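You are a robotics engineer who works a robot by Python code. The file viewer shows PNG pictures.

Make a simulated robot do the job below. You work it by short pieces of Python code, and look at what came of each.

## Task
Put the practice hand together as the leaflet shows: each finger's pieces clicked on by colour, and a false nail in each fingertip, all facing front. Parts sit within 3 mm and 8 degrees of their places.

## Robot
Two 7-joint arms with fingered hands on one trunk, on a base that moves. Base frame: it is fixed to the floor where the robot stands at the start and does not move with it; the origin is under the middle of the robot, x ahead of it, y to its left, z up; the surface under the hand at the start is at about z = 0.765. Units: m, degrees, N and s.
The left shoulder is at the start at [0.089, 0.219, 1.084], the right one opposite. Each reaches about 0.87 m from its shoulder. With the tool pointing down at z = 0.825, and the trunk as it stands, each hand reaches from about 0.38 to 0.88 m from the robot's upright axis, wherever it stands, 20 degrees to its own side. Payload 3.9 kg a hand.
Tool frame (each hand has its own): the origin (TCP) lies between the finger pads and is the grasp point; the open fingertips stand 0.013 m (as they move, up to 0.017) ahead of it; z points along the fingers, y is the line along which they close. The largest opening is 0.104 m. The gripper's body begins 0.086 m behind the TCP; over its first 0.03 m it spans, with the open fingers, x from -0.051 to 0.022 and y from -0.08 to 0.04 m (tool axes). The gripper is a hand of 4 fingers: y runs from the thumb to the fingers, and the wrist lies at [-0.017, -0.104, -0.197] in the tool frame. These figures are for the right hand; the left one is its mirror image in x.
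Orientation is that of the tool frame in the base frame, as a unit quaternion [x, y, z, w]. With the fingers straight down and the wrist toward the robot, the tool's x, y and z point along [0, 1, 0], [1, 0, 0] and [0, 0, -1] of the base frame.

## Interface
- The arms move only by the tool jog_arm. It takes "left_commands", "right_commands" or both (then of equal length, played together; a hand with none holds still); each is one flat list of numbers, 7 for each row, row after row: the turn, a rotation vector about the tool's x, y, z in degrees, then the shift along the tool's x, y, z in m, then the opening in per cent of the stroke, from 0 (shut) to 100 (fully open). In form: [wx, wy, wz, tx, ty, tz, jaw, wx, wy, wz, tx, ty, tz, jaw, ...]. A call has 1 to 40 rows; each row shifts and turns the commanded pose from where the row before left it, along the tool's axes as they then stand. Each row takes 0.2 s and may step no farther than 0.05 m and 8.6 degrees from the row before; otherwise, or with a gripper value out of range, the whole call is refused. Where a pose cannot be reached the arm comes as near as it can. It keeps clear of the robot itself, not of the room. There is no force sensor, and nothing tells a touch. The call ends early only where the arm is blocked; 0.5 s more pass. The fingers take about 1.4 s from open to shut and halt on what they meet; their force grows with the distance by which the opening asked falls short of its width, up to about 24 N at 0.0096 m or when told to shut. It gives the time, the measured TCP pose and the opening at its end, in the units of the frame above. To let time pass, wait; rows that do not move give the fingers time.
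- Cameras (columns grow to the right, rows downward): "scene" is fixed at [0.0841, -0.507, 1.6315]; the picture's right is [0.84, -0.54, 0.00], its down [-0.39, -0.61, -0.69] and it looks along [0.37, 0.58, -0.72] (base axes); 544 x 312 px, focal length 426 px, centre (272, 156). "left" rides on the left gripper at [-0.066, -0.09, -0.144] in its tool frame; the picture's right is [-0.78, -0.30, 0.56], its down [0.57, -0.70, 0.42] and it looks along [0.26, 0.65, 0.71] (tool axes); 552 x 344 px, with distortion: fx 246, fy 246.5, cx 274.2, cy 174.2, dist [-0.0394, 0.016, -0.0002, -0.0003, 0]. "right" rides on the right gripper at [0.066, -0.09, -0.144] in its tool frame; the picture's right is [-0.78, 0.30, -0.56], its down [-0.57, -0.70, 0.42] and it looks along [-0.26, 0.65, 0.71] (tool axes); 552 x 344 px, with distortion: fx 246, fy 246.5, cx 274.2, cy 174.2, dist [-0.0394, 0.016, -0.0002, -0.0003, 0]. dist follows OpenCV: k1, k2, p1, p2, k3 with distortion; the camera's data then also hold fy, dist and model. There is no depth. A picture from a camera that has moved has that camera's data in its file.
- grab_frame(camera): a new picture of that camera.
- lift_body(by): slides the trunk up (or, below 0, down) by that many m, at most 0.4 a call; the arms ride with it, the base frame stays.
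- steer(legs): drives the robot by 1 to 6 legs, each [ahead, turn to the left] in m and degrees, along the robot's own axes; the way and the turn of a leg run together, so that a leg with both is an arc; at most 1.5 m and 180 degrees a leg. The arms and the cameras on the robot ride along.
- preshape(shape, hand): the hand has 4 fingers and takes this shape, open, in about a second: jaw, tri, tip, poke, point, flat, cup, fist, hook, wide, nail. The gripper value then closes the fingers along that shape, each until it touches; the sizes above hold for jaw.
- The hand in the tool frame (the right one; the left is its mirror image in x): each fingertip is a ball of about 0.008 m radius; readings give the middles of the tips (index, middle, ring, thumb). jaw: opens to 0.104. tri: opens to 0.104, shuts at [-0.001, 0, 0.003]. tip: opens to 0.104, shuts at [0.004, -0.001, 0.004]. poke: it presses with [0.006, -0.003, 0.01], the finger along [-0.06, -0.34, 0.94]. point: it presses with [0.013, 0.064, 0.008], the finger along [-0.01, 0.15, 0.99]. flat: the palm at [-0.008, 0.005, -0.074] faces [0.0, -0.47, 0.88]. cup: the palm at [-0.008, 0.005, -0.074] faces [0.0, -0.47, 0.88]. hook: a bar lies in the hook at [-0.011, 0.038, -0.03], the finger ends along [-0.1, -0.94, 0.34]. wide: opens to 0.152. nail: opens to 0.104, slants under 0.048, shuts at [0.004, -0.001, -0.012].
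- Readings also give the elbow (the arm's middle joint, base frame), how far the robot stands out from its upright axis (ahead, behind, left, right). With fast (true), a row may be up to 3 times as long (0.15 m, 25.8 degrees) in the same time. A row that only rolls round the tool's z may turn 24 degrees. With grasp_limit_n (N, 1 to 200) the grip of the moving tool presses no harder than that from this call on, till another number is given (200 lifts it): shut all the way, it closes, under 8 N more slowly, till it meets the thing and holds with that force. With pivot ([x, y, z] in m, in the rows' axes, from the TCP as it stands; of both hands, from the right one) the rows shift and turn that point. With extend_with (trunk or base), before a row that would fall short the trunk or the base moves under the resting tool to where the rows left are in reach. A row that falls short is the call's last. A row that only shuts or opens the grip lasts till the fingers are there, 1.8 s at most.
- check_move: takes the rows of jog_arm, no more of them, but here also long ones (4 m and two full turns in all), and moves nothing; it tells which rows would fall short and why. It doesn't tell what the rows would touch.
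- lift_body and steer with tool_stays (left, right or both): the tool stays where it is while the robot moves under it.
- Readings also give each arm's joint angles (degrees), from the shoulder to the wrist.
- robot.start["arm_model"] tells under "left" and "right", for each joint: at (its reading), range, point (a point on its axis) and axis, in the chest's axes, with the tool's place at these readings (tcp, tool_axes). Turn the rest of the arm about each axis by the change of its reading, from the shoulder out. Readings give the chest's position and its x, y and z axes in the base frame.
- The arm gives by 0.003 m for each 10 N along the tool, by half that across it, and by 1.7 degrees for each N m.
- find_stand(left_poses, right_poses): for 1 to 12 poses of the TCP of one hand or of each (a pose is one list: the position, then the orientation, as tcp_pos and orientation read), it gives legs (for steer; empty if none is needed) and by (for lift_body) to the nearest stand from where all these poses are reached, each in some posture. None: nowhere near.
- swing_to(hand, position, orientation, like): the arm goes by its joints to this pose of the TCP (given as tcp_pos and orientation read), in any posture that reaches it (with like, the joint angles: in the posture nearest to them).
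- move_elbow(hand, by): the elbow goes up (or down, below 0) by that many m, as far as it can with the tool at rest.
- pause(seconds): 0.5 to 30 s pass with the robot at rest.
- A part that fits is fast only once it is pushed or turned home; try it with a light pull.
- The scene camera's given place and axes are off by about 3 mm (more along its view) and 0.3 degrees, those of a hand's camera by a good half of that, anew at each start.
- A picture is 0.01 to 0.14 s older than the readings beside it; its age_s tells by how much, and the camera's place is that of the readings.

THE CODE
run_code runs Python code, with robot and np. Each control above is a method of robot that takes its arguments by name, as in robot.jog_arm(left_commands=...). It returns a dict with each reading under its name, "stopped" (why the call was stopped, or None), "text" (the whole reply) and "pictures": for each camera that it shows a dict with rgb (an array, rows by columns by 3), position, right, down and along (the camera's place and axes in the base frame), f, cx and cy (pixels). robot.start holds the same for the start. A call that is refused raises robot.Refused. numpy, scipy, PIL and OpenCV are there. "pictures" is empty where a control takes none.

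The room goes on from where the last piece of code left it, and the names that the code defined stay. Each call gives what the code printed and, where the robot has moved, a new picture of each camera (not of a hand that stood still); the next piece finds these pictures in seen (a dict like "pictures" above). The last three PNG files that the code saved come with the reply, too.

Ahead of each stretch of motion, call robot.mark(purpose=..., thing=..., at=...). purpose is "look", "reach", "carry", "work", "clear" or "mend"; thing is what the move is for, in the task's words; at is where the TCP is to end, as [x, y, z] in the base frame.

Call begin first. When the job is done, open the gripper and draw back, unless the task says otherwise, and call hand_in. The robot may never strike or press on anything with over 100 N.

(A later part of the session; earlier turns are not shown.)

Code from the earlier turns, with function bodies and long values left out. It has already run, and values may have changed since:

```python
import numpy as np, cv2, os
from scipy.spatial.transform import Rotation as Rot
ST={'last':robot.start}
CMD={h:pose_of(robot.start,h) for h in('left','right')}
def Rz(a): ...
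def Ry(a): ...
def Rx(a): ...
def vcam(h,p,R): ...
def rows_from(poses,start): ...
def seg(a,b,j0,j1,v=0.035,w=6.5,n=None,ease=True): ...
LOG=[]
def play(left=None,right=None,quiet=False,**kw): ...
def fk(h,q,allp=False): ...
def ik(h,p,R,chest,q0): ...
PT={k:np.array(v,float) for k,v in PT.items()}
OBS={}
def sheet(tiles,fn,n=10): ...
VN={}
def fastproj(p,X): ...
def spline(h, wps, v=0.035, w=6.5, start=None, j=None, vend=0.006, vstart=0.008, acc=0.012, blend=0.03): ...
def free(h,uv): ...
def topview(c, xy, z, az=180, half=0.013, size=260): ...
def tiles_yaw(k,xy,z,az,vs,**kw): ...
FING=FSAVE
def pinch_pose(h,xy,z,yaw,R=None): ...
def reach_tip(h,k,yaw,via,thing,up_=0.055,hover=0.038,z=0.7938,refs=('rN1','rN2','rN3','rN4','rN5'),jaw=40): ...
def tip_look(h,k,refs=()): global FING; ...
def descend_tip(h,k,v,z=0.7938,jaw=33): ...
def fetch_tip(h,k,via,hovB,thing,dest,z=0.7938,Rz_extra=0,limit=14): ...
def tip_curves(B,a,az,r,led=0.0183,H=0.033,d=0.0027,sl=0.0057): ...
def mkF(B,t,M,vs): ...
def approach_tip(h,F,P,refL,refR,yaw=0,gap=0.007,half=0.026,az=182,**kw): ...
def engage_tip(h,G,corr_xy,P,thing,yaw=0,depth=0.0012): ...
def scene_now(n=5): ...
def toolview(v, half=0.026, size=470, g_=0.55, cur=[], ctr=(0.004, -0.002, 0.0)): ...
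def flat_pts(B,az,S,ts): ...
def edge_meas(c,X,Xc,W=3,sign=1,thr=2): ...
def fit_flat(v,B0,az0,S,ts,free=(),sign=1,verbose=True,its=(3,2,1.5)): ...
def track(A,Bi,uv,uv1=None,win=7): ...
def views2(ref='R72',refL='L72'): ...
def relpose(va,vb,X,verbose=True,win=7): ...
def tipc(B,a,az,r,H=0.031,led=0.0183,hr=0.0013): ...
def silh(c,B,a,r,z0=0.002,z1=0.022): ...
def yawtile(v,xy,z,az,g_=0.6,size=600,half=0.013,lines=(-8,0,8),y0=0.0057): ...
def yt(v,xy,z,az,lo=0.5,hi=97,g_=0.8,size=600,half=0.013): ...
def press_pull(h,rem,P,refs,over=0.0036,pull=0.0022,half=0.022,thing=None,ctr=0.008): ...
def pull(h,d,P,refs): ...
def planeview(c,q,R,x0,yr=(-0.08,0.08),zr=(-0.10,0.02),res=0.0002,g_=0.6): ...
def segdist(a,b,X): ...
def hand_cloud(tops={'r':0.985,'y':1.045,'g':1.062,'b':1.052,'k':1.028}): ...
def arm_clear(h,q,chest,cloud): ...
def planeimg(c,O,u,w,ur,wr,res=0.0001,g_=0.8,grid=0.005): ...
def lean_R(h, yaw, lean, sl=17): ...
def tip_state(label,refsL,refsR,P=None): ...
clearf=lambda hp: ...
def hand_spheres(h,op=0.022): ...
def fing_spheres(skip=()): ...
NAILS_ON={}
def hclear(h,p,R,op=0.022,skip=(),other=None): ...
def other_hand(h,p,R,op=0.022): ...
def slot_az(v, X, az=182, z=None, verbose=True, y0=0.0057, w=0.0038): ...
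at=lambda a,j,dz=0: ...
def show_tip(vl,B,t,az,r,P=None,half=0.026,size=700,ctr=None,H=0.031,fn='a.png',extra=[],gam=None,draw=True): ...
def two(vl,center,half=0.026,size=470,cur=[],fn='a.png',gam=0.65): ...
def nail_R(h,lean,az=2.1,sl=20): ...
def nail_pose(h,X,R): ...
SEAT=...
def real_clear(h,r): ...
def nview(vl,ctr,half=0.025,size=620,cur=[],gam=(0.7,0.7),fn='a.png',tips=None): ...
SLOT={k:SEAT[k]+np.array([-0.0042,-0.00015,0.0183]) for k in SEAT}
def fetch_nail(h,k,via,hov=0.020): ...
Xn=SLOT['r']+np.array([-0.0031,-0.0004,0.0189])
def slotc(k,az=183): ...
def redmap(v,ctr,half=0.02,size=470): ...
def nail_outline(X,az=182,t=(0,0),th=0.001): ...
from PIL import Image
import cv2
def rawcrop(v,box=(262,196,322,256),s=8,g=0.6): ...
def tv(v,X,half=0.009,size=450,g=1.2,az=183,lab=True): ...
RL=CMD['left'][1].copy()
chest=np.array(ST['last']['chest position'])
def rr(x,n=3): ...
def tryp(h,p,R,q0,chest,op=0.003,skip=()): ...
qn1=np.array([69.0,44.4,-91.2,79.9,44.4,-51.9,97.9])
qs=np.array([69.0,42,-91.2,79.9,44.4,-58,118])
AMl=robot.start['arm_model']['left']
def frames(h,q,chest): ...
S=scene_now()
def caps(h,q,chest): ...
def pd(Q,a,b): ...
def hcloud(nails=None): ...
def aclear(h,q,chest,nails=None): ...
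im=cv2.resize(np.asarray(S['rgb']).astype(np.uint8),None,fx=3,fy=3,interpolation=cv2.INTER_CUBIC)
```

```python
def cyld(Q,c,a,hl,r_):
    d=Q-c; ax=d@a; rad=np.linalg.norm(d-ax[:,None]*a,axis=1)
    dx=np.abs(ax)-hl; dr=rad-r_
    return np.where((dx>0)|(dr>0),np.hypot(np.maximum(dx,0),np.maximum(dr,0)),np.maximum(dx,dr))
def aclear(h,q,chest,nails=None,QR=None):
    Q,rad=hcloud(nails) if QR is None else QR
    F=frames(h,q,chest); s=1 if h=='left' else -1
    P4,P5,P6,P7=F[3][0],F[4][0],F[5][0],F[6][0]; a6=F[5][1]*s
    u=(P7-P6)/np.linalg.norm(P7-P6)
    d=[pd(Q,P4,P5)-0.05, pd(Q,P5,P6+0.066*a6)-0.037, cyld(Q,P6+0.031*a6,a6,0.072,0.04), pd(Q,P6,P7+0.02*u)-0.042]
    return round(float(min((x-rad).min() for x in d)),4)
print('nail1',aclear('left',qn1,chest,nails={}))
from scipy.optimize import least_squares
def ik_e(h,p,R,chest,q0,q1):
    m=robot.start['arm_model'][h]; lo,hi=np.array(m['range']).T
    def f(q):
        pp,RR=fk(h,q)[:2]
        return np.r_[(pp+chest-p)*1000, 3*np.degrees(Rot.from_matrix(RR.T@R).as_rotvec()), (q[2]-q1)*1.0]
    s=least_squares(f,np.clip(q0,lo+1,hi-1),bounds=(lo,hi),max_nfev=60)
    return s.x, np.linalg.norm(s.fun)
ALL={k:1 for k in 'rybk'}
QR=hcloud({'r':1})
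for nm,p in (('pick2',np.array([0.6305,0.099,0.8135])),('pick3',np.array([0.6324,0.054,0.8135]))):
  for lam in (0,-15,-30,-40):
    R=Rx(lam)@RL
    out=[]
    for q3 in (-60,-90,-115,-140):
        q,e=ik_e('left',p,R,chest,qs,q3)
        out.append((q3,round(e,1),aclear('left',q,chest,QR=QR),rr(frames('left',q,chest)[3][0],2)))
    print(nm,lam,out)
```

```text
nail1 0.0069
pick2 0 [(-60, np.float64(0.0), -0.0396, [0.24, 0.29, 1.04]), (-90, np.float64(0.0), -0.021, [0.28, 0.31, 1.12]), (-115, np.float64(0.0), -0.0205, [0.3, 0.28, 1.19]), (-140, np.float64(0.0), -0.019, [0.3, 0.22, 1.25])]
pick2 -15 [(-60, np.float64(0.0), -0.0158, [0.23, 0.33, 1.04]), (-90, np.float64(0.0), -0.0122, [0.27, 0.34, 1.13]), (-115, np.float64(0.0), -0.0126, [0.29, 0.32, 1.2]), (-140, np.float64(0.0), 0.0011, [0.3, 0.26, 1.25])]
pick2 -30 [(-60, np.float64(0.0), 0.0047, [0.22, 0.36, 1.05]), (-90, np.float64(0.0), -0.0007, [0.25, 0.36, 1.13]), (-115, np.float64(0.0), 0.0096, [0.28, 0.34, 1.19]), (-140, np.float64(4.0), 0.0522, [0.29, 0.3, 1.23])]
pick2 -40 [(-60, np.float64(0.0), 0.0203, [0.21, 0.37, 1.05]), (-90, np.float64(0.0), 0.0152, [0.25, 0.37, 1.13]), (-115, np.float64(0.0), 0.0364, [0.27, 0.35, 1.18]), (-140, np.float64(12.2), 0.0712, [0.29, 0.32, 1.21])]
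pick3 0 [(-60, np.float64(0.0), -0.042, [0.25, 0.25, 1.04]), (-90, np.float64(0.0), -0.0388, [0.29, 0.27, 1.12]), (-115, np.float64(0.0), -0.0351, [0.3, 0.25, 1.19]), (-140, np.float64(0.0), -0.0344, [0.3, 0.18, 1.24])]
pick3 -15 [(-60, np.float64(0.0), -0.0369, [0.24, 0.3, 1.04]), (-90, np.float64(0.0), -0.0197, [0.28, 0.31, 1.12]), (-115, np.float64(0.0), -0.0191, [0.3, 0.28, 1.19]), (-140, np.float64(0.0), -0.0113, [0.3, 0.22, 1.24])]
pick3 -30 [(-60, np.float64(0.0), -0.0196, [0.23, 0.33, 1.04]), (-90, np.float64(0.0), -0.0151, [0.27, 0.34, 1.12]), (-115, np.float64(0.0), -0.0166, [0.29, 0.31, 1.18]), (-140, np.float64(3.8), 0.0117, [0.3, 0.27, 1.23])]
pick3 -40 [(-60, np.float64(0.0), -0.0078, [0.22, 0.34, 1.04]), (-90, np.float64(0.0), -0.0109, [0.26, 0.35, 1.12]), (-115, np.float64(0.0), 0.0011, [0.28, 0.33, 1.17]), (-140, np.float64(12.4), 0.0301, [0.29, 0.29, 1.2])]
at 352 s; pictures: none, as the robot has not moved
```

```python
def flip(q):
    q=np.array(q,float); q[4]+= -180 if q[4]>0 else 180; q[5]*=-1; q[6]+= -180 if q[6]>0 else 180
    return q
M=np.diag([1,-1,1.]); 
RR=Rz(2.5)@M@Rz(-2.5)@RL@np.diag([-1,1,1.])
print(np.linalg.det(RR), RR.round(3))
print(robot.start['arm_model']['right']['at'], robot.start['arm_model']['right']['range'])
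PK={k:np.array([*PT[k][:2],0.8135]) for k in ('rN2','rN3','rN4','rN5')}
QRa=hcloud({k:1 for k in 'ryb'})
for h,R0,sg in (('left',RL,1),('right',RR,-1)):
  for dx,dz in ((0,0),(0.03,0.08)):
    ch=chest+[dx,0,dz]
    for k in PK:
        p=PK[k]+[-0.0006,0.0042*sg,0]
        out=[]
        for q3 in (-70,-90,-110,-130):
            q,e=ik_e(h,p,R0,ch,flip(qs),q3)
            out.append((q3,round(float(e),1),aclear(h,q,ch,QR=QRa),rr(frames(h,q,ch)[3][0][2],2)))
        print(h,dx,dz,k,out,rr(q,0))
```

```text
1.0000000000000009 [[ 0.58   0.808  0.098]
 [ 0.783 -0.587  0.207]
 [ 0.225 -0.044 -0.973]]
[77.17, 77.96, -36.06, 94.1, -99.2, 92.79, -147.67] [[-66.0, 170.0], [-23.0, 147.0], [-147.0, 147.0], [2.0, 144.0], [-164.0, 164.0], [-115.0, 115.0], [-172.0, 172.0]]
left 0 0 rN2 [(-70, 0.0, 0.0242, 1.12), (-90, 0.0, 0.0236, 1.16), (-110, 0.0, 0.0236, 1.2), (-130, 0.0, 0.0236, 1.23)] [96.0, 25.0, -130.0, 56.0, -91.0, 40.0, -70.0]
left 0 0 rN3 [(-70, 0.0, 0.0241, 1.11), (-90, 0.0, 0.0238, 1.16), (-110, 0.0, 0.0238, 1.19), (-130, 0.0, 0.0238, 1.22)] [96.0, 18.0, -130.0, 50.0, -87.0, 42.0, -71.0]
left 0 0 rN4 [(-70, 0.0, 0.015, 1.11), (-90, 0.0, 0.0255, 1.15), (-110, 0.0, 0.0263, 1.18), (-130, 0.0, 0.0263, 1.2)] [95.0, 11.0, -130.0, 42.0, -83.0, 45.0, -73.0]
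left 0 0 rN5 [(-70, 0.0, -0.0062, 1.12), (-90, 0.0, 0.0094, 1.14), (-110, 0.0, 0.0196, 1.16), (-130, 0.0, 0.0258, 1.18)] [93.0, 3.0, -130.0, 31.0, -79.0, 48.0, -78.0]
left 0.03 0.08 rN2 [(-70, 0.0, 0.0237, 1.15), (-90, 0.0, 0.0237, 1.2), (-110, 0.0, 0.0238, 1.23), (-130, 0.0, 0.024, 1.26)] [88.0, 20.0, -130.0, 53.0, -101.0, 38.0, -60.0]
left 0.03 0.08 rN3 [(-70, 0.0, 0.0238, 1.15), (-90, 0.0, 0.0238, 1.19), (-110, 0.0, 0.024, 1.22), (-130, 0.0, 0.0242, 1.25)] [88.0, 13.0, -130.0, 47.0, -97.0, 40.0, -62.0]
left 0.03 0.08 rN4 [(-70, 0.0, 0.0237, 1.15), (-90, 0.0, 0.026, 1.19), (-110, 0.0, 0.0258, 1.21), (-130, 0.0, 0.0257, 1.23)] [86.0, 6.0, -130.0, 38.0, -92.0, 43.0, -66.0]
left 0.03 0.08 rN5 [(-70, 0.0, 0.0113, 1.16), (-90, 0.0, 0.0243, 1.18), (-110, 0.0, 0.0338, 1.19), (-130, 0.0, 0.0382, 1.2)] [83.0, -2.0, -130.0, 25.0, -87.0, 46.0, -72.0]
right 0 0 rN2 [(-70, 0.0, 0.0138, 1.13), (-90, 0.0, 0.0146, 1.13), (-110, 0.0, 0.0148, 1.14), (-130, 0.0, 0.0149, 1.14)] [88.0, -7.0, -130.0, 16.0, -74.0, 50.0, -88.0]
right 0 0 rN3 [(-70, 0.0, 0.0238, 1.12), (-90, 0.0, 0.0234, 1.14), (-110, 0.0, 0.0233, 1.17), (-130, 0.0, 0.0233, 1.18)] [93.0, 4.0, -130.0, 33.0, -79.0, 45.0, -81.0]
right 0 0 rN4 [(-70, 0.0, 0.0246, 1.11), (-90, 0.0, 0.024, 1.15), (-110, 0.0, 0.0238, 1.18), (-130, 0.0, 0.0238, 1.2)] [95.0, 11.0, -130.0, 43.0, -83.0, 42.0, -77.0]
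right 0 0 rN5 [(-70, 0.0, 0.0353, 1.11), (-90, 0.0, 0.0356, 1.16), (-110, 0.0, 0.0357, 1.19), (-130, 0.0, 0.0358, 1.22)] [96.0, 18.0, -130.0, 49.0, -87.0, 39.0, -76.0]
right 0.03 0.08 rN2 [(-70, 0.9, 0.0148, 1.18), (-90, 1.2, 0.014, 1.17), (-110, 1.3, 0.0143, 1.16), (-130, 1.3, 0.0145, 1.16)] [74.0, -15.0, -130.0, 2.0, -81.0, 46.0, -88.0]
right 0.03 0.08 rN3 [(-70, 0.0, 0.0234, 1.16), (-90, 0.0, 0.0232, 1.18), (-110, 0.0, 0.0232, 1.2), (-130, 0.0, 0.0232, 1.21)] [84.0, -1.0, -130.0, 28.0, -87.0, 43.0, -75.0]
right 0.03 0.08 rN4 [(-70, 0.0, 0.024, 1.15), (-90, 0.0, 0.0237, 1.19), (-110, 0.0, 0.0238, 1.21), (-130, 0.0, 0.0239, 1.23)] [86.0, 7.0, -130.0, 39.0, -92.0, 40.0, -70.0]
right 0.03 0.08 rN5 [(-70, 0.0, 0.0356, 1.15), (-90, 0.0, 0.0358, 1.19), (-110, 0.0, 0.0356, 1.22), (-130, 0.0, 0.0355, 1.25)] [87.0, 13.0, -130.0, 46.0, -97.0, 37.0, -67.0]
at 352 s; pictures: none, as the robot has not moved
```

```python
for k in 'ygbk':
    res=[]
    for v in ('L138','L142','L144','L145','L146','L151'):
        try: res.append(slot_az(v,SEAT[k],verbose=False))
        except Exception as e: res.append(None)
    print(k,res)
sheet([tv(v,SLOT[k],half=0.012,size=400,az=182.1,g=1.2) for v in ('L144','L151') for k in 'ygbk'],'a.png',n=4)
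for k in 'kbyg':
    out=[]
    for lam in (20,15,11,5,0,-5):
        R=Rx(lam)@RL
        c=np.array([-0.003,-0.002,0.003])
        p=SLOT[k]+[0,0,0.0282-0.005]-R@c
        out.append((lam,round(hclear('left',p,R,op=0.003,skip=(k,)),4),round(hclear('left',p,R,op=0.016,skip=(k,)),4)))
    print(k,out)
```

```text
y [np.float64(183.0), np.float64(182.0), np.float64(184.0), np.float64(182.0), np.float64(180.5), np.float64(182.0)]
g [np.float64(180.0), np.float64(180.0), np.float64(180.5), np.float64(182.0), np.float64(180.5), np.float64(180.5)]
b [np.float64(179.0), np.float64(178.5), np.float64(178.0), np.float64(177.5), np.float64(177.5), np.float64(178.0)]
k [np.float64(179.5), np.float64(179.5), np.float64(180.0), np.float64(180.0), np.float64(180.0), np.float64(179.0)]
k [(20, np.float64(0.0043), np.float64(0.003)), (15, np.float64(0.0043), np.float64(0.0029)), (11, np.float64(0.0028), np.float64(0.0028)), (5, np.float64(-0.0018), np.float64(-0.0018)), (0, np.float64(-0.0053), np.float64(-0.0053)), (-5, np.float64(-0.0081), np.float64(-0.0081))]
b [(20, np.float64(0.0059), np.float64(0.0059)), (15, np.float64(0.0059), np.float64(0.0055)), (11, np.float64(0.0058), np.float64(0.0052)), (5, np.float64(0.0058), np.float64(0.0048)), (0, np.float64(0.0058), np.float64(0.0045)), (-5, np.float64(0.0058), np.float64(0.0043))]
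y [(20, np.float64(0.0065), np.float64(0.0071)), (15, np.float64(0.0065), np.float64(0.0069)), (11, np.float64(0.0065), np.float64(0.0069)), (5, np.float64(0.0065), np.float64(0.0069)), (0, np.float64(0.0065), np.float64(0.0069)), (-5, np.float64(0.0065), np.float64(0.007))]
g [(20, np.float64(0.0225), np.float64(0.0207)), (15, np.float64(0.0225), np.float64(0.021)), (11, np.float64(0.0226), np.float64(0.0213)), (5, np.float64(0.0226), np.float64(0.0218)), (0, np.float64(0.0226), np.float64(0.0223)), (-5, np.float64(0.0227), np.float64(0.0228))]
at 352 s; pictures: a.png
```

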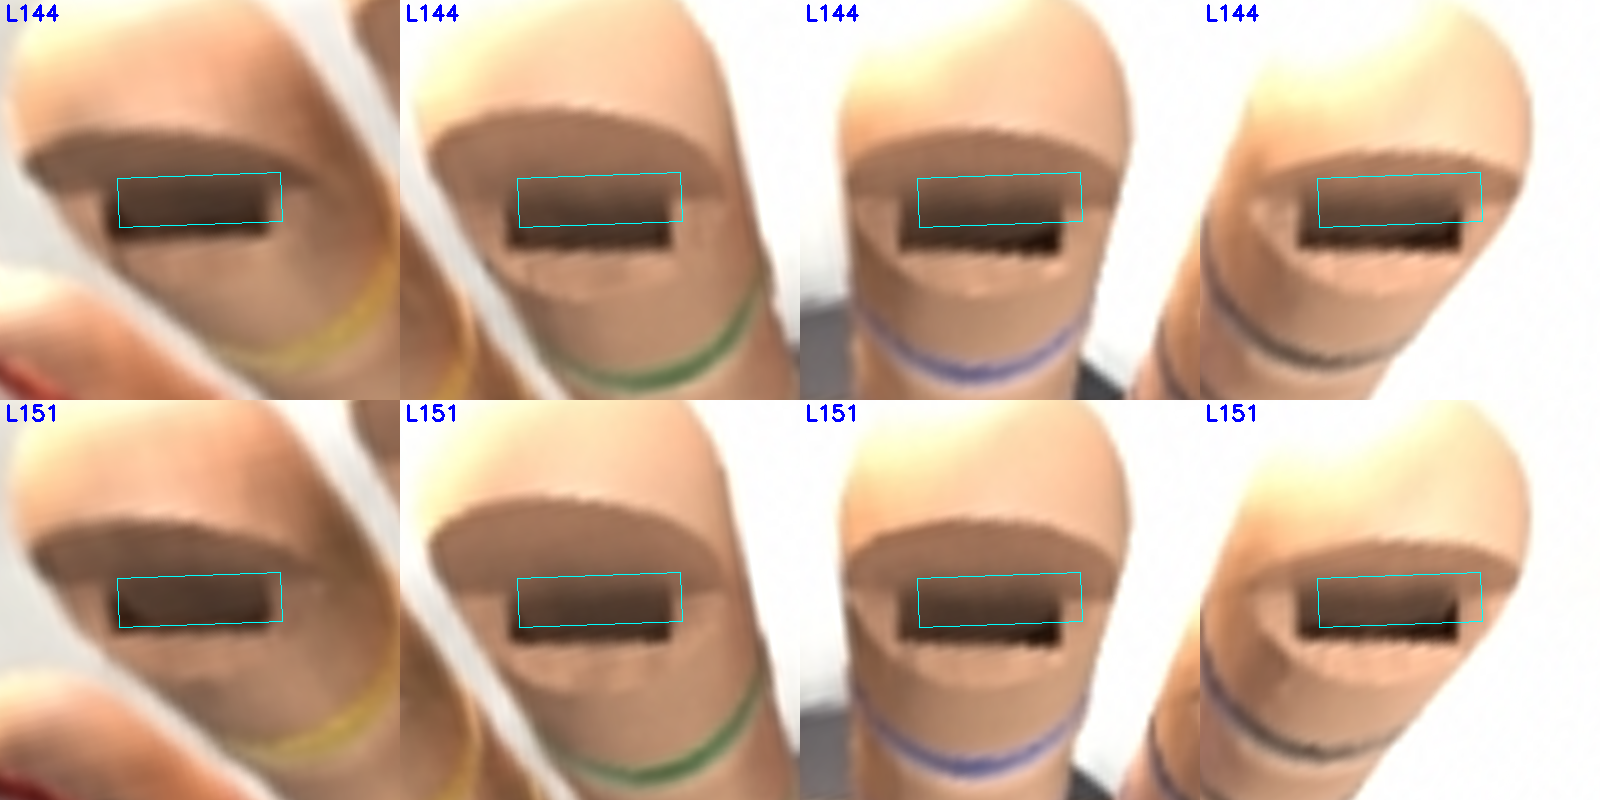

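```python
CT=np.array([-0.003,-0.002,0.003])     # pinch contact in the left tool frame
LAM={'k':22,'b':12,'g':0,'y':0}; SRC={'k':'rN2','b':'rN3','g':'rN4','y':'rN5'}
GR={'k':0.006,'b':0.006,'g':0.0055,'y':0.006}   # grip below the nail's top
def RK(k): return Rz(2.1)@Rx(LAM[k])@Rz(-2.1)@RL
def ppick(k): return np.array([*PT[SRC[k]][:2],0.816-GR[k]])-RK(k)@CT
def pseat(k): return SLOT[k]+[0,0,0.0282-GR[k]]-RK(k)@CT
def armballs(h,q,chest):
    F=frames(h,q,chest); s=1 if h=='left' else -1
    P4,P5,P6,P7=F[3][0],F[4][0],F[5][0],F[6][0]; a6=F[5][1]*s
    p,R=fk(h,q)[:2]; p=p+chest; sx=-1 if h=='left' else 1
    B=[(P4+t*(P5-P4),0.05) for t in (0,1)]+[(P5+t*(P6+0.066*a6-P5),0.038) for t in np.linspace(0,1,8)]
    B+=[(P6+t*a6,0.046) for t in (-0.012,0.03,0.072)]+[(P7,0.045)]
    for c,r_ in (((0.066,-0.09,-0.144),0.025),((0.035,-0.07,-0.14),0.022),((-0.014,-0.025,-0.105),0.048),((-0.014,0.01,-0.07),0.04),((0,-0.035,-0.05),0.025),((0.008,0.025,-0.03),0.022),((0,0,0),0.022),((-0.03,0,-0.055),0.028)):
        B.append((p+R@(np.array(c)*[sx,1,1]),r_))
    return np.array([b[0] for b in B]),np.array([b[1] for b in B])
def bb(A,B):
    return float((np.linalg.norm(A[0][:,None]-B[0][None],axis=2)-A[1][:,None]-B[1][None]).min())
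qf=np.array([75,25,-100,60,-120,50,-60.])
LB=[]; QP={}
qR=np.array(ST['last']['right_joint angles']); BR=armballs('right',qR,chest)
for k in 'kbgy':
    R=RK(k)
    for nm,p in (('pick',ppick(k)),('up',ppick(k)+[0,0,0.1]),('mid',np.r_[(ppick(k)[:2]+pseat(k)[:2])/2,1.07]),('hov',pseat(k)+[0,0,0.03]),('seat',pseat(k))):
        q,e=ik_e('left',p,R,chest,qf,-95); QP[k,nm]=q
        B=armballs('left',q,chest); LB.append(B)
        print(k,nm,p.round(3),rr(q,0),round(e,2),aclear('left',q,chest,QR=QRa),'to right arm',round(bb(B,BR),3))
def ray_plane(c,uv,z):
    d=np.array(c['along'])+np.array(c['right'])*(uv[0]-c['cx'])/c['f']+np.array(c['down'])*(uv[1]-c['cy'])/c['f']
    o=np.array(c['position']); return o+d*(z-o[2])/d[2]
print([ray_plane(S,np.array(u)/3,0.766).round(3) for u in ((822,303),(630,130),(960,243))])
```

```text
k pick [0.63  0.098 0.814] [81.0, 19.0, -95.0, 46.0, -131.0, 72.0, -82.0] 0.0 0.0242 to right arm 0.029
k up [0.63  0.098 0.914] [91.0, 28.0, -95.0, 58.0, -124.0, 79.0, -84.0] 0.0 0.0422 to right arm 0.048
k mid [0.527 0.053 1.07 ] [111.0, 39.0, -95.0, 84.0, -109.0, 95.0, -77.0] 0.0 0.102 to right arm 0.098
k hov [0.424 0.009 1.059] [116.0, 35.0, -95.0, 98.0, -102.0, 101.0, -61.0] 0.0 0.1177 to right arm 0.057
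k seat [0.424 0.009 1.029] [112.0, 34.0, -95.0, 98.0, -105.0, 101.0, -59.0] 0.0 0.0948 to right arm 0.032
b pick [0.632 0.053 0.813] [82.0, 18.0, -95.0, 44.0, -125.0, 66.0, -79.0] 0.0 0.0258 to right arm 0.015
b up [0.632 0.053 0.913] [92.0, 26.0, -95.0, 56.0, -118.0, 73.0, -81.0] 0.0 0.0504 to right arm 0.048
b mid [0.528 0.044 1.07 ] [111.0, 43.0, -95.0, 87.0, -105.0, 87.0, -73.0] 0.0 0.1063 to right arm 0.1
b hov [0.423 0.034 1.081] [118.0, 48.0, -95.0, 106.0, -99.0, 93.0, -60.0] 0.0 0.1293 to right arm 0.09
b seat [0.423 0.034 1.051] [114.0, 46.0, -95.0, 107.0, -102.0, 92.0, -57.0] 0.0 0.1027 to right arm 0.076
g pick [0.634 0.009 0.813] [82.0, 18.0, -95.0, 44.0, -118.0, 58.0, -76.0] 0.0 0.0266 to right arm 0.009
g up [0.634 0.009 0.913] [92.0, 26.0, -95.0, 55.0, -111.0, 65.0, -77.0] 0.0 0.0549 to right arm 0.049
g mid [0.528 0.034 1.07 ] [110.0, 49.0, -95.0, 90.0, -101.0, 78.0, -69.0] 0.0 0.1078 to right arm 0.095
g hov [0.423 0.058 1.09 ] [117.0, 62.0, -95.0, 114.0, -98.0, 83.0, -59.0] 0.0 0.1414 to right arm 0.115
g seat [0.423 0.058 1.06 ] [113.0, 60.0, -95.0, 115.0, -101.0, 82.0, -56.0] 0.0 0.1146 to right arm 0.101
y pick [ 0.635 -0.036  0.812] [82.0, 8.0, -95.0, 32.0, -116.0, 58.0, -79.0] 0.0 0.011 to right arm -0.013
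y up [ 0.635 -0.036  0.912] [93.0, 17.0, -95.0, 46.0, -109.0, 65.0, -78.0] 0.0 0.0818 to right arm 0.02
y mid [0.528 0.023 1.07 ] [111.0, 47.0, -95.0, 89.0, -101.0, 78.0, -69.0] 0.0 0.1079 to right arm 0.087
y hov [0.421 0.082 1.073] [114.0, 66.0, -95.0, 117.0, -101.0, 82.0, -59.0] 0.0 0.1296 to right arm 0.128
y seat [0.421 0.082 1.043] [110.0, 64.0, -95.0, 118.0, -105.0, 81.0, -57.0] 0.0 0.1027 to right arm 0.118
[array([0.668, 0.385, 0.766]), array([0.651, 0.799, 0.766]), array([0.856, 0.391, 0.766])]
at 352 s; pictures: none, as the robot has not moved
```

```python
LBall=(np.vstack([b[0] for b in LB]),np.concatenate([b[1] for b in LB]))
Qh,radh=hcloud({k:1 for k in 'rygbk'})
# palm and stand as extra balls
Qp=np.array([[0.428,y,z] for y in (0.015,0.045,0.075,0.1) for z in (0.84,0.87,0.9)]); 
HB=(np.vstack([Qh,Qp]),np.r_[radh,np.full(len(Qp),0.022)])
TG=np.array([SLOT[k]+[0,0,z] for k in 'ygbk' for z in (0,0.025)])
pR0,RR0=CMD['right']
res=[]
import itertools,time
t0=time.time()
for dx,dy,dz,yaw,pit in itertools.product((-0.06,-0.04,-0.02,0),(-0.04,-0.02,0,0.02),(-0.06,-0.04,-0.02,0),(-20,-10,0,10),(0,10)):
    p=pR0+[dx,dy,dz]; R=Rz(yaw)@Rot.from_rotvec(np.radians(pit)*np.array([np.sin(np.radians(50)),-np.cos(np.radians(50)),0])).as_matrix()@RR0
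    c=vcam('right',p,R); uv=fastproj(c,TG)
    if not ((uv[:,0]>25)&(uv[:,0]<527)&(uv[:,1]>20)&(uv[:,1]<324)).all(): continue
    if not all(np.all(free('right',u)) for u in uv): continue
    q,e=ik_e('right',p,R,chest,qR,qR[2])
    if e>0.5 or q[3]>139 or abs(q[5])<20: continue
    B=armballs('right',q,chest)
    c1,c2=bb(B,LBall),bb(B,HB)
    d=SLOT['b']-np.array(c['position'])
    res.append((min(c1,c2+0.01),c1,c2,dx,dy,dz,yaw,pit,np.degrees(np.arctan2(d[1],d[0])),np.linalg.norm(d),np.degrees(np.arcsin(-d[2]/np.linalg.norm(d))),q[3],q[5]))
print(len(res),time.time()-t0)
ok=[r_ for r_ in res if r_[0]>0.03]
ok.sort(key=lambda r_:r_[8]+100*r_[9])
for r_ in ok[:25]: print(rr(r_[1:8]),rr(r_[8:],2))
```

```text
146 7.0504255294799805
[0.041, 0.035, -0.06, 0.02, -0.02, -20, 10] [31.48, 0.22, 4.17, 138.91, -39.62]
[0.032, 0.027, -0.04, 0.02, -0.02, -20, 10] [34.4, 0.21, 4.51, 135.74, -38.86]
[0.053, 0.051, -0.06, 0, -0.02, -20, 10] [35.68, 0.23, 3.97, 138.85, -33.6]
[0.033, 0.044, -0.04, 0, -0.02, -20, 10] [38.77, 0.22, 4.26, 135.89, -33.71]
[0.033, 0.047, -0.04, 0, 0, -20, 10] [38.77, 0.22, 9.47, 138.11, -35.86]
[0.051, 0.029, -0.06, 0.02, -0.04, -10, 10] [38.11, 0.23, -0.96, 135.73, -29.43]
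[0.039, 0.035, -0.06, 0.02, -0.02, -10, 10] [38.11, 0.23, 4.02, 137.87, -30.72]
[0.03, 0.027, -0.04, 0.02, -0.02, -10, 10] [41.42, 0.21, 4.31, 134.83, -30.84]
[0.058, 0.068, -0.06, -0.02, -0.02, -20, 10] [39.49, 0.25, 3.77, 137.93, -27.44]
[0.039, 0.062, -0.04, -0.02, -0.02, -20, 10] [42.66, 0.23, 4.02, 135.36, -28.21]
[0.039, 0.067, -0.04, -0.02, 0, -20, 10] [42.66, 0.23, 8.94, 137.54, -29.84]
[0.055, 0.046, -0.06, 0, -0.04, -10, 10] [41.84, 0.24, -0.91, 135.52, -23.5]
[0.052, 0.051, -0.06, 0, -0.02, -10, 10] [41.84, 0.24, 3.81, 137.54, -24.25]
[0.032, 0.044, -0.04, 0, -0.02, -10, 10] [45.2, 0.23, 4.05, 134.76, -25.09]
[0.044, 0.029, -0.06, 0.02, -0.04, 0, 10] [44.65, 0.24, -0.94, 134.41, -23.88]
[0.032, 0.047, -0.04, 0, 0, -10, 10] [45.2, 0.23, 9.02, 136.64, -25.74]
[0.037, 0.035, -0.06, 0.02, -0.02, 0, 10] [44.65, 0.24, 3.92, 136.38, -23.9]
[0.065, 0.086, -0.06, -0.04, -0.02, -20, 10] [42.92, 0.26, 3.58, 135.74, -21.15]
[0.065, 0.092, -0.06, -0.04, 0, -20, 10] [42.92, 0.26, 7.97, 137.76, -22.36]
[0.048, 0.081, -0.04, -0.04, -0.02, -20, 10] [46.12, 0.24, 3.79, 133.9, -22.41]
[0.048, 0.086, -0.04, -0.04, 0, -20, 10] [46.12, 0.25, 8.43, 135.97, -23.58]
[0.042, 0.049, -0.06, 0, -0.02, 0, 0] [47.74, 0.24, 9.96, 138.06, -32.12]
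[0.031, 0.067, -0.04, -0.02, 0, -10, 0] [49.23, 0.23, 15.15, 138.89, -33.38]
[0.031, 0.084, -0.02, -0.04, 0, -20, 10] [49.71, 0.23, 8.92, 133.73, -24.7]
[0.035, 0.029, -0.06, 0.02, -0.04, 10, 10] [51.12, 0.24, -0.92, 131.44, -23.13]
at 352 s; pictures: none, as the robot has not moved
```

```python
pW=pR0+[-0.055,0,-0.02]; RW=Rz(-20)@Rot.from_rotvec(np.radians(10)*np.array([np.sin(np.radians(50)),-np.cos(np.radians(50)),0])).as_matrix()@RR0
qW,e=ik_e('right',pW,RW,chest,qR,qR[2]); BW=armballs('right',qW,chest); print(rr(qW,0),e,bb(BW,LBall),bb(BW,HB))
qL=np.array(ST['last']['left_joint angles'])
LEAF=np.array([[x,y,z] for y in np.arange(0.385,0.8,0.04) for x,z in [(0.66+0.1*t,0.77+0.3*t) for t in np.linspace(0,1,8)]]); LF=(LEAF,np.full(len(LEAF),0.02))
def pose(h,q):
    p,R=fk(h,q)[:2]; return p+chest,R
def simlin(qa,qb,n=21,verbose=False):
    pa,pb=pose('left',qa)[0],pose('left',qb)[0]; out=[]
    for t in np.linspace(0,1,n):
        q=qa+t*(qb-qa); p,R=pose('left',q); B=armballs('left',q,chest)
        out.append((pd(p[None],pa,pb)[0],p[2]-min(pa[2],pb[2]),bb(B,HB),bb(B,BW),bb(B,LF)))
        if verbose: print(round(t,2),p.round(3),R[:,2].round(2),rr(out[-1]))
    o=np.array(out); return rr([o[:,0].max(),*o[:,1:].min(0)])
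for pA,RA in ((np.array([0.46,0.17,1.04]),RL),(np.array([0.60,0.20,1.0]),Rz(-20)@RL),(np.array([0.62,0.20,1.0]),Ry(-20)@Rz(-25)@RL),(np.array([0.65,0.19,1.0]),Ry(-30)@Rz(-35)@RL)):
    qa,e=ik_e('left',pA,RA,chest,qL,-90)
    for zb in (0.88,0.93):
      for RB,nm in ((RK('k'),'k'),(RL,'0'),(Ry(-20)@Rx(-10)@RL,'fw')):
        pB=np.array([0.635,0.125,zb])
        qb,e2=ik_e('left',pB,RB,chest,qf,-100)
        print(pA,rr(qa,0),zb,nm,rr(qb,0),simlin(qa,qb))
```

```text
[-12.0, 40.0, -31.0, 138.0, 2.0, -34.0, 54.0] 7.349865021450547e-13 0.048116714810734415 0.048813708750786985
[0.46 0.17 1.04] [91.0, 81.0, -90.0, 137.0, 60.0, -80.0, 126.0] 0.88 k [89.0, 29.0, -100.0, 56.0, -123.0, 73.0, -82.0] [0.276, -0.008, 0.018, 0.065, 0.212]
[0.46 0.17 1.04] [91.0, 81.0, -90.0, 137.0, 60.0, -80.0, 126.0] 0.88 0 [88.0, 41.0, -100.0, 65.0, -112.0, 56.0, -78.0] [0.254, 0.0, 0.031, 0.106, 0.186]
[0.46 0.17 1.04] [91.0, 81.0, -90.0, 137.0, 60.0, -80.0, 126.0] 0.88 fw [85.0, 49.0, -100.0, 83.0, -145.0, 47.0, -43.0] [0.238, -0.0, -0.027, 0.046, 0.181]
[0.46 0.17 1.04] [91.0, 81.0, -90.0, 137.0, 60.0, -80.0, 126.0] 0.93 k [94.0, 32.0, -100.0, 61.0, -120.0, 76.0, -84.0] [0.278, -0.011, 0.038, 0.072, 0.217]
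[0.46 0.17 1.04] [91.0, 81.0, -90.0, 137.0, 60.0, -80.0, 126.0] 0.93 0 [93.0, 45.0, -100.0, 68.0, -108.0, 59.0, -81.0] [0.257, -0.0, 0.051, 0.115, 0.193]
[0.46 0.17 1.04] [91.0, 81.0, -90.0, 137.0, 60.0, -80.0, 126.0] 0.93 fw [90.0, 53.0, -100.0, 87.0, -139.0, 48.0, -47.0] [0.244, 0.0, -0.015, 0.06, 0.188]
[0.6 0.2 1. ] [84.0, 71.0, -90.0, 105.0, 61.0, -55.0, 92.0] 0.88 k [89.0, 29.0, -100.0, 56.0, -123.0, 73.0, -82.0] [0.248, -0.011, 0.027, 0.101, 0.154]
[0.6 0.2 1. ] [84.0, 71.0, -90.0, 105.0, 61.0, -55.0, 92.0] 0.88 0 [88.0, 41.0, -100.0, 65.0, -112.0, 56.0, -78.0] [0.223, 0.0, 0.043, 0.141, 0.154]
[0.6 0.2 1. ] [84.0, 71.0, -90.0, 105.0, 61.0, -55.0, 92.0] 0.88 fw [85.0, 49.0, -100.0, 83.0, -145.0, 47.0, -43.0] [0.209, -0.001, -0.007, 0.094, 0.154]
[0.6 0.2 1. ] [84.0, 71.0, -90.0, 105.0, 61.0, -55.0, 92.0] 0.93 k [94.0, 32.0, -100.0, 61.0, -120.0, 76.0, -84.0] [0.243, -0.014, 0.046, 0.106, 0.154]
[0.6 0.2 1. ] [84.0, 71.0, -90.0, 105.0, 61.0, -55.0, 92.0] 0.93 0 [93.0, 45.0, -100.0, 68.0, -108.0, 59.0, -81.0] [0.228, 0.0, 0.063, 0.147, 0.154]
[0.6 0.2 1. ] [84.0, 71.0, -90.0, 105.0, 61.0, -55.0, 92.0] 0.93 fw [90.0, 53.0, -100.0, 87.0, -139.0, 48.0, -47.0] [0.213, -0.002, 0.01, 0.101, 0.154]
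[0.62 0.2  1.  ] [74.0, 74.0, -90.0, 108.0, 24.0, -43.0, 110.0] 0.88 k [89.0, 29.0, -100.0, 56.0, -123.0, 73.0, -82.0] [0.183, -0.018, 0.014, 0.098, 0.153]
[0.62 0.2  1.  ] [74.0, 74.0, -90.0, 108.0, 24.0, -43.0, 110.0] 0.88 0 [88.0, 41.0, -100.0, 65.0, -112.0, 56.0, -78.0] [0.163, 0.0, 0.035, 0.134, 0.153]
[0.62 0.2  1.  ] [74.0, 74.0, -90.0, 108.0, 24.0, -43.0, 110.0] 0.88 fw [85.0, 49.0, -100.0, 83.0, -145.0, 47.0, -43.0] [0.163, -0.004, -0.012, 0.089, 0.153]
[0.62 0.2  1.  ] [74.0, 74.0, -90.0, 108.0, 24.0, -43.0, 110.0] 0.93 k [94.0, 32.0, -100.0, 61.0, -120.0, 76.0, -84.0] [0.176, -0.023, 0.032, 0.098, 0.153]
[0.62 0.2  1.  ] [74.0, 74.0, -90.0, 108.0, 24.0, -43.0, 110.0] 0.93 0 [93.0, 45.0, -100.0, 68.0, -108.0, 59.0, -81.0] [0.158, -0.0, 0.048, 0.136, 0.153]
[0.62 0.2  1.  ] [74.0, 74.0, -90.0, 108.0, 24.0, -43.0, 110.0] 0.93 fw [90.0, 53.0, -100.0, 87.0, -139.0, 48.0, -47.0] [0.158, -0.005, 0.001, 0.095, 0.153]
[0.65 0.19 1.  ] [71.0, 71.0, -90.0, 99.0, 4.0, -32.0, 116.0] 0.88 k [89.0, 29.0, -100.0, 56.0, -123.0, 73.0, -82.0] [0.141, -0.021, 0.014, 0.104, 0.146]
[0.65 0.19 1.  ] [71.0, 71.0, -90.0, 99.0, 4.0, -32.0, 116.0] 0.88 0 [88.0, 41.0, -100.0, 65.0, -112.0, 56.0, -78.0] [0.125, 0.0, 0.036, 0.146, 0.146]
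[0.65 0.19 1.  ] [71.0, 71.0, -90.0, 99.0, 4.0, -32.0, 116.0] 0.88 fw [85.0, 49.0, -100.0, 83.0, -145.0, 47.0, -43.0] [0.126, -0.005, -0.001, 0.11, 0.146]
[0.65 0.19 1.  ] [71.0, 71.0, -90.0, 99.0, 4.0, -32.0, 116.0] 0.93 k [94.0, 32.0, -100.0, 61.0, -120.0, 76.0, -84.0] [0.138, -0.027, 0.03, 0.115, 0.146]
[0.65 0.19 1.  ] [71.0, 71.0, -90.0, 99.0, 4.0, -32.0, 116.0] 0.93 0 [93.0, 45.0, -100.0, 68.0, -108.0, 59.0, -81.0] [0.119, -0.002, 0.05, 0.148, 0.146]
[0.65 0.19 1.  ] [71.0, 71.0, -90.0, 99.0, 4.0, -32.0, 116.0] 0.93 fw [90.0, 53.0, -100.0, 87.0, -139.0, 48.0, -47.0] [0.117, -0.007, 0.009, 0.112, 0.146]
at 352 s; pictures: none, as the robot has not moved
```

```python
p,R=CMD['left']; p=p.copy()
pA=np.array([0.63,0.20,1.0]); RA=Ry(-22)@Rz(-27)@RL
try:
    pathL=spline('left',[(p+[-0.001,0.003,0.03],R,16),(np.array([0.44,0.17,1.045]),Rz(-5)@R,20),(pA,RA,20)],v=0.04,w=7)
except Exception as e:
    print('spline',repr(e))
    raise
pathR=seg(CMD['right'],(pW,RW),26,26,n=10)
def simpath(h,path,q,q3,other,step=1,QR=None):
    out=[]
    for pp,RR_,j in path[::step]:
        q,e=ik_e(h,pp,RR_,chest,q,q3)
        out.append((aclear(h,q,chest,QR=QR),hclear(h,pp,RR_,op=max(0.003,j*0.00104)),bb(armballs(h,q,chest),other),e,q[3],q[4],q[5],q[6]))
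    return np.array(out),q
o,qa=simpath('left',pathL,qL,-87,BR)
print(len(pathL)); print(np.c_[np.array([x[0] for x in pathL]).round(3),o.round(3)])
print(robot.check_move(left_commands=rows_from(pathL,CMD['left']))['text'][:200])
print(robot.check_move(right_commands=rows_from(pathR,CMD['right']))['text'][:200])
```

```text
13
[[  0.421   0.116   0.99    0.077   0.003   0.144   0.    140.221  50.592 -88.861 137.549]
 [  0.421   0.119   1.005   0.088   0.015   0.15    0.    140.979  53.672 -88.486 136.886]
 [  0.426   0.133   1.022   0.106   0.028   0.164   0.    141.621  56.005 -85.534 132.587]
 [  0.439   0.16    1.037   0.129   0.052   0.19    0.    140.925  57.786 -80.233 124.665]
 [  0.468   0.174   1.038   0.13    0.069   0.204   0.    137.378  52.259 -74.399 118.717]
 [  0.507   0.181   1.029   0.122   0.084   0.204   0.    131.477  44.032 -67.816 114.922]
 [  0.545   0.187   1.02    0.12    0.102   0.199   0.    124.686  36.579 -60.363 111.891]
 [  0.576   0.191   1.013   0.111   0.104   0.198   0.    118.567  31.016 -53.873 110.122]
 [  0.597   0.195   1.008   0.107   0.105   0.199   0.    113.768  27.14  -48.965 109.276]
 [  0.611   0.197   1.004   0.103   0.105   0.201   0.    110.501  24.664 -45.719 108.953]
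 [  0.618   0.198   1.003   0.102   0.104   0.202   0.    108.703  23.34  -43.966 108.86 ]
 [  0.624   0.199   1.001   0.102   0.105   0.203   0.    107.243  22.28  -42.56  108.829]
 [  0.63    0.2     1.      0.102   0.105   0.204   0.    105.747  21.204 -41.135 108.839]]
every row is in reach
left fingertips at the last pose, as now bent (base frame): [[0.646, 0.194, 1.005], [0.608, 0.219, 1.038], [0.598, 0.239, 1.039], [0.614, 0.194, 0.993]]
every row is in reach
right fingertips at the last pose, as now bent (base frame): [[0.409, -0.06, 0.96], [0.377, -0.107, 0.976], [0.377, -0.128, 0.972], [0.374, -0.073, 0.935]]
at 352 s; pictures: scene
```

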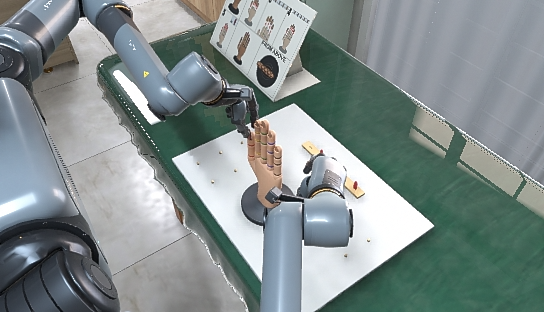

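```python
robot.mark(purpose='reach',thing='second false nail',at=pA.tolist())
r=play(left=pathL,right=pathR)
qa=np.array(r['left_joint angles']); chest=np.array(r['chest position']); print(chest)
qW=np.array(r['right_joint angles']); BW=armballs('right',qW,chest)
pB=np.array([0.635,0.125,0.95]); RB=Rx(8)@RL
qb,e=ik_e('left',pB,RB,chest,qf,-100)
print(rr(qa,0),rr(qb,0),e); print(simlin(qa,qb,n=11,verbose=True))
```

```text
left pos [0.63   0.1989 1.0021] err mm [ 0.  -1.1  2.1] rot err [-0.1 -0.  -0.2] w 0.0196 q [68.7, 72.8, -83.3, 106.2, 21.9, -41.9, 106.6]
right pos [ 0.392  -0.0721  0.9489] err mm [-0.7 -1.6  0.7] rot err [-0.1  0.3  0.1] w 0.0278 q [-13.5, 36.1, -29.2, 139.2, 6.1, -35.9, 47.1]
stopped: None clock 355.1
[-0.0761  0.0003  1.191 ]
[69.0, 73.0, -83.0, 106.0, 22.0, -42.0, 107.0] [96.0, 42.0, -100.0, 67.0, -111.0, 66.0, -82.0] 3.1624593279998674e-13
0.0 [0.629 0.199 1.003] [ 0.38 -0.23 -0.9 ] [0.0, 0.053, 0.102, 0.237, 0.149]
0.1 [0.645 0.156 1.031] [ 0.51 -0.08 -0.86] [0.05, 0.081, 0.067, 0.204, 0.188]
0.2 [0.651 0.113 1.052] [ 0.7   0.03 -0.72] [0.092, 0.102, 0.048, 0.191, 0.24]
0.3 [0.649 0.072 1.064] [ 0.87  0.02 -0.48] [0.125, 0.114, 0.058, 0.201, 0.264]
0.4 [0.641 0.033 1.065] [ 0.96 -0.14 -0.24] [0.147, 0.115, 0.08, 0.168, 0.258]
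0.5 [0.628 0.002 1.053] [ 0.91 -0.4  -0.07] [0.16, 0.103, 0.061, 0.135, 0.255]
0.6 [ 0.614 -0.016  1.027] [ 0.74 -0.67 -0.08] [0.162, 0.077, 0.05, 0.122, 0.255]
0.7 [ 0.605 -0.014  0.993] [ 0.51 -0.82 -0.27] [0.148, 0.043, 0.05, 0.13, 0.257]
0.8 [0.605 0.013 0.96 ] [ 0.3  -0.76 -0.57] [0.117, 0.01, 0.055, 0.153, 0.263]
0.9 [0.616 0.061 0.942] [ 0.16 -0.49 -0.86] [0.067, -0.008, 0.057, 0.169, 0.244]
1.0 [0.635 0.125 0.95 ] [ 0.12 -0.06 -0.99] [0.0, 0.0, 0.066, 0.172, 0.203]
[0.162, -0.008, 0.048, 0.122, 0.149]
at 355 s; pictures: scene, right, left
```

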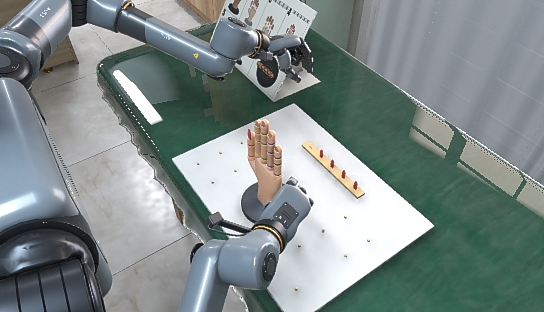

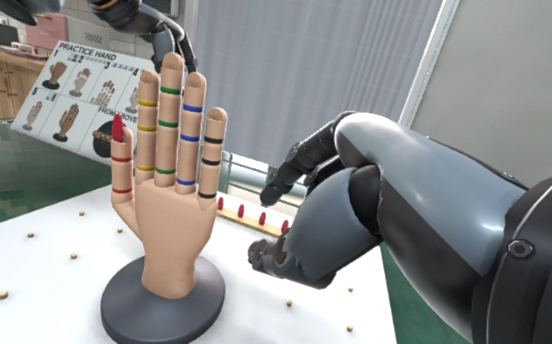

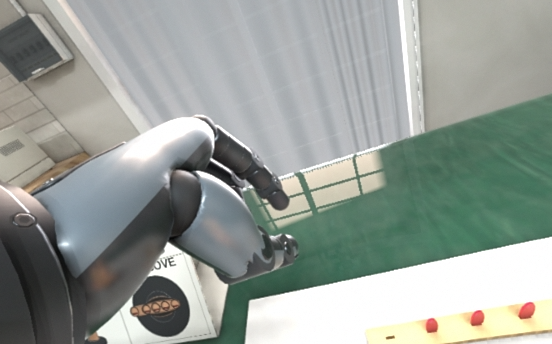

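```python
pB=np.array([0.64,0.14,0.965]); RB=Rx(8)@RL
qb,e=ik_e('left',pB,RB,chest,qf,-100)
print(rr(qb,0),simlin(qa,qb))
robot.mark(purpose='reach',thing='second false nail',at=pB.tolist())
try:
    r=robot.swing_to(hand='left',position=pB.tolist(),orientation=Rot.from_matrix(RB).as_quat().tolist(),like=[float(x) for x in qb])
    ST['last']=r; LOG.append(r); CMD['left']=(pB.copy(),RB.copy())
    print(r['text'])
except robot.Refused as ex:
    print('refused',ex)
```

```text
[97.0, 44.0, -100.0, 68.0, -110.0, 66.0, -84.0] [0.164, -0.009, 0.052, 0.135, 0.149]
clock: 359.0
left_tcp_pos: [0.6407, 0.1401, 0.9645]
left_orientation: [0.415, 0.908, -0.004, 0.063]
left_width: 0.0197
left_shape: tip
left_fingertips: [[-0.0076, 0.0179, 0.0049], [0.0117, -0.0039, -0.0458], [0.0306, -0.008, -0.0543], [0.0005, -0.0189, 0.003]]
left_joint angles: [96.3, 44.0, -99.0, 67.4, -110.4, 66.5, -84.9]
left_elbow: [0.2833, 0.3091, 1.2656]
right_tcp_pos: [0.392, -0.0723, 0.9488]
right_orientation: [0.572, 0.74, 0.353, -0.034]
right_width: 0.0278
right_shape: tip
right_fingertips: [[0.0088, 0.0209, 0.0041], [-0.011, -0.0027, -0.0462], [-0.0296, -0.0066, -0.054], [0.0, -0.0231, 0.003]]
right_joint angles: [-13.5, 36.1, -29.2, 139.1, 6.0, -35.8, 47.0]
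right_elbow: [-0.0505, -0.3808, 0.9486]
trunk travel left (down, up): [-0.642, 0.298]
robot x, y, heading: [-0.0741, -0.0006, 0.3]
stands out: [0.759, 0.235, 0.388, 0.456]
chest position: [-0.0758, -0.001, 1.1902]
chest axes: [[1.0, -0.0002, -0.0001], [0.0002, 1.0, 0.0001], [0.0001, -0.0001, 1.0]]
at 359 s; pictures: scene, left
```

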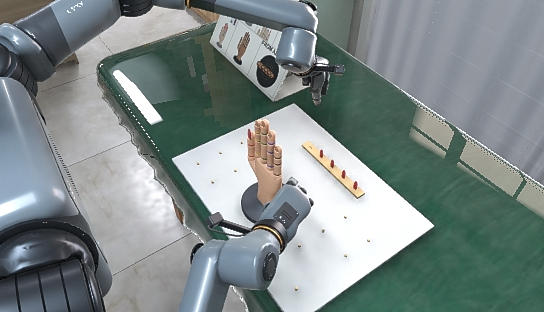

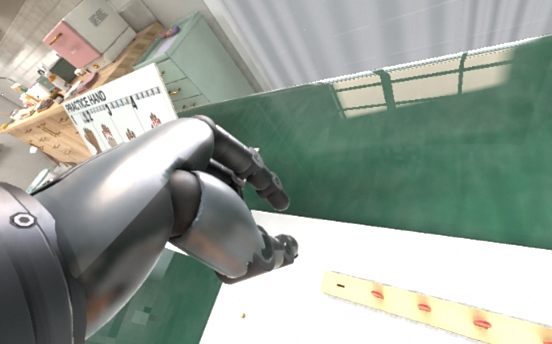

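```python
chest=np.array(ST['last']['chest position']); qL=np.array(ST['last']['left_joint angles'])
k='k'; R=RK(k); ph=ppick(k)+[0,0,0.028]
path=spline('left',[(ph+[0,0.003,0.035],R,20),(ph,R,20)],v=0.035,w=6)
for q3 in (-75,-99):
    o,q=simpath('left',path,qL,q3,BW,QR=hcloud()); print(o.min(0).round(3),rr(q,0))
print(robot.check_move(left_commands=rows_from(path,CMD['left']))['text'][:60])
robot.mark(purpose='reach',thing='false nail for the little finger',at=ppick(k).tolist())
r=play(left=path)
q=np.array(r['left_joint angles']); print('arm clear',aclear('left',q,chest), r['left_fingertips'])
REFS=(['rN2','rN3','rN4','rN5'],[])
L,Rv=tip_state('hover',['rN2','rN3','rN4','rN5'],['rN2','rN3','rN4'])
print({n:OBS[n].get(L) if isinstance(OBS[n],dict) else None for n in REFS[0] if n in OBS} if 'rN2' in OBS else OBS[L])
Xn=np.array([*PT['rN2'][:2],0.816-0.0375])
nview([L],Xn+[0,0,0.04],half=0.04,size=700,cur=nail_outline(Xn,az=182),gam=(0.9,0.6))
```

```text
[   0.025    0.041    0.075    0.      53.374 -147.783   77.177  -89.898] [74.0, 23.0, -75.0, 53.0, -148.0, 81.0, -88.0]
[   0.024    0.041    0.075    0.      50.12  -125.934   67.043  -84.158] [85.0, 22.0, -99.0, 50.0, -126.0, 73.0, -81.0]
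every row is in reach
left fingertips at the last pose, as n
left pos [0.6319 0.0977 0.8404] err mm [ 1.6 -0.2 -1.1] rot err [-0.  -0.   0.2] w 0.0197 q [88.4, 20.2, -105.6, 48.7, -119.6, 70.4, -79.9]
stopped: None clock 361.2
arm clear 0.0257 [[-0.0076, 0.0179, 0.0049], [0.0117, -0.0039, -0.0458], [0.0306, -0.008, -0.0543], [0.0005, -0.0189, 0.003]]
hover ('L152', 'R152') [array([0.6302, 0.0977, 0.8404]), array([ 0.3923, -0.0723,  0.9497])]
Traceback (most recent call last):
  File "code236", line 12, in <module>
    print({n:OBS[n].get(L) if isinstance(OBS[n],dict) else None for n in REFS[0] if n in OBS} if 'rN2' in OBS else OBS[L])
                                                                                                                   ~~~^^^
KeyError: 'L152'
at 361 s; pictures: scene, left
```

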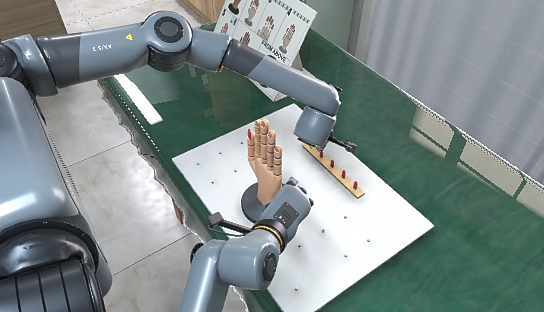

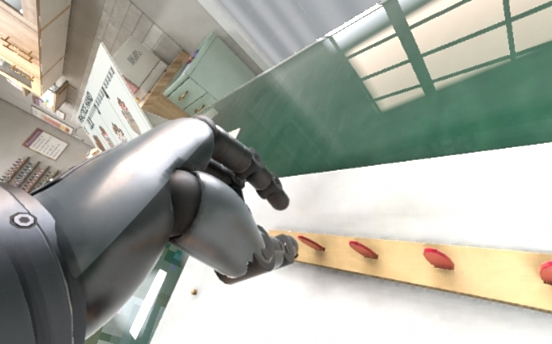

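```python
print([(kk,v) for kk,v in OBS.items() if L in kk or Rv in kk], VN.get(L))
def strip_cur(names):
    cur=[]
    for n in names: cur+=[c[:,:] if not isinstance(c,tuple) else c for c in nail_outline(np.array([*PT[n][:2],0.816-0.0375]),az=182.1)]
    return cur
Xn=np.array([*PT['rN2'][:2],0.816-0.0375])
nview([L],Xn+[0,-0.02,0.035],half=0.045,size=900,cur=strip_cur(['rN2','rN3']),gam=(0.9,0.6))
nview([Rv],Xn+[0,-0.04,0.035],half=0.07,size=700,cur=strip_cur(['rN2','rN3','rN4']),gam=(0.7,0.6),fn='b.png')
```

```text
[(('L152', 'rN2'), array([310.3791, 242.6464])), (('L152', 'rN3'), array([362.2409, 249.0858])), (('L152', 'rN4'), array([437.4594, 258.1651])), (('R152', 'rN2'), array([219.9639, 203.8536])), (('R152', 'rN3'), array([240.4684, 211.0812])), (('R152', 'rN4'), array([261.9063, 218.6495]))] [-0.133   0.8518 -0.0903 -0.0401 -0.0044  0.0136]
at 361 s; pictures: a.png, b.png
```

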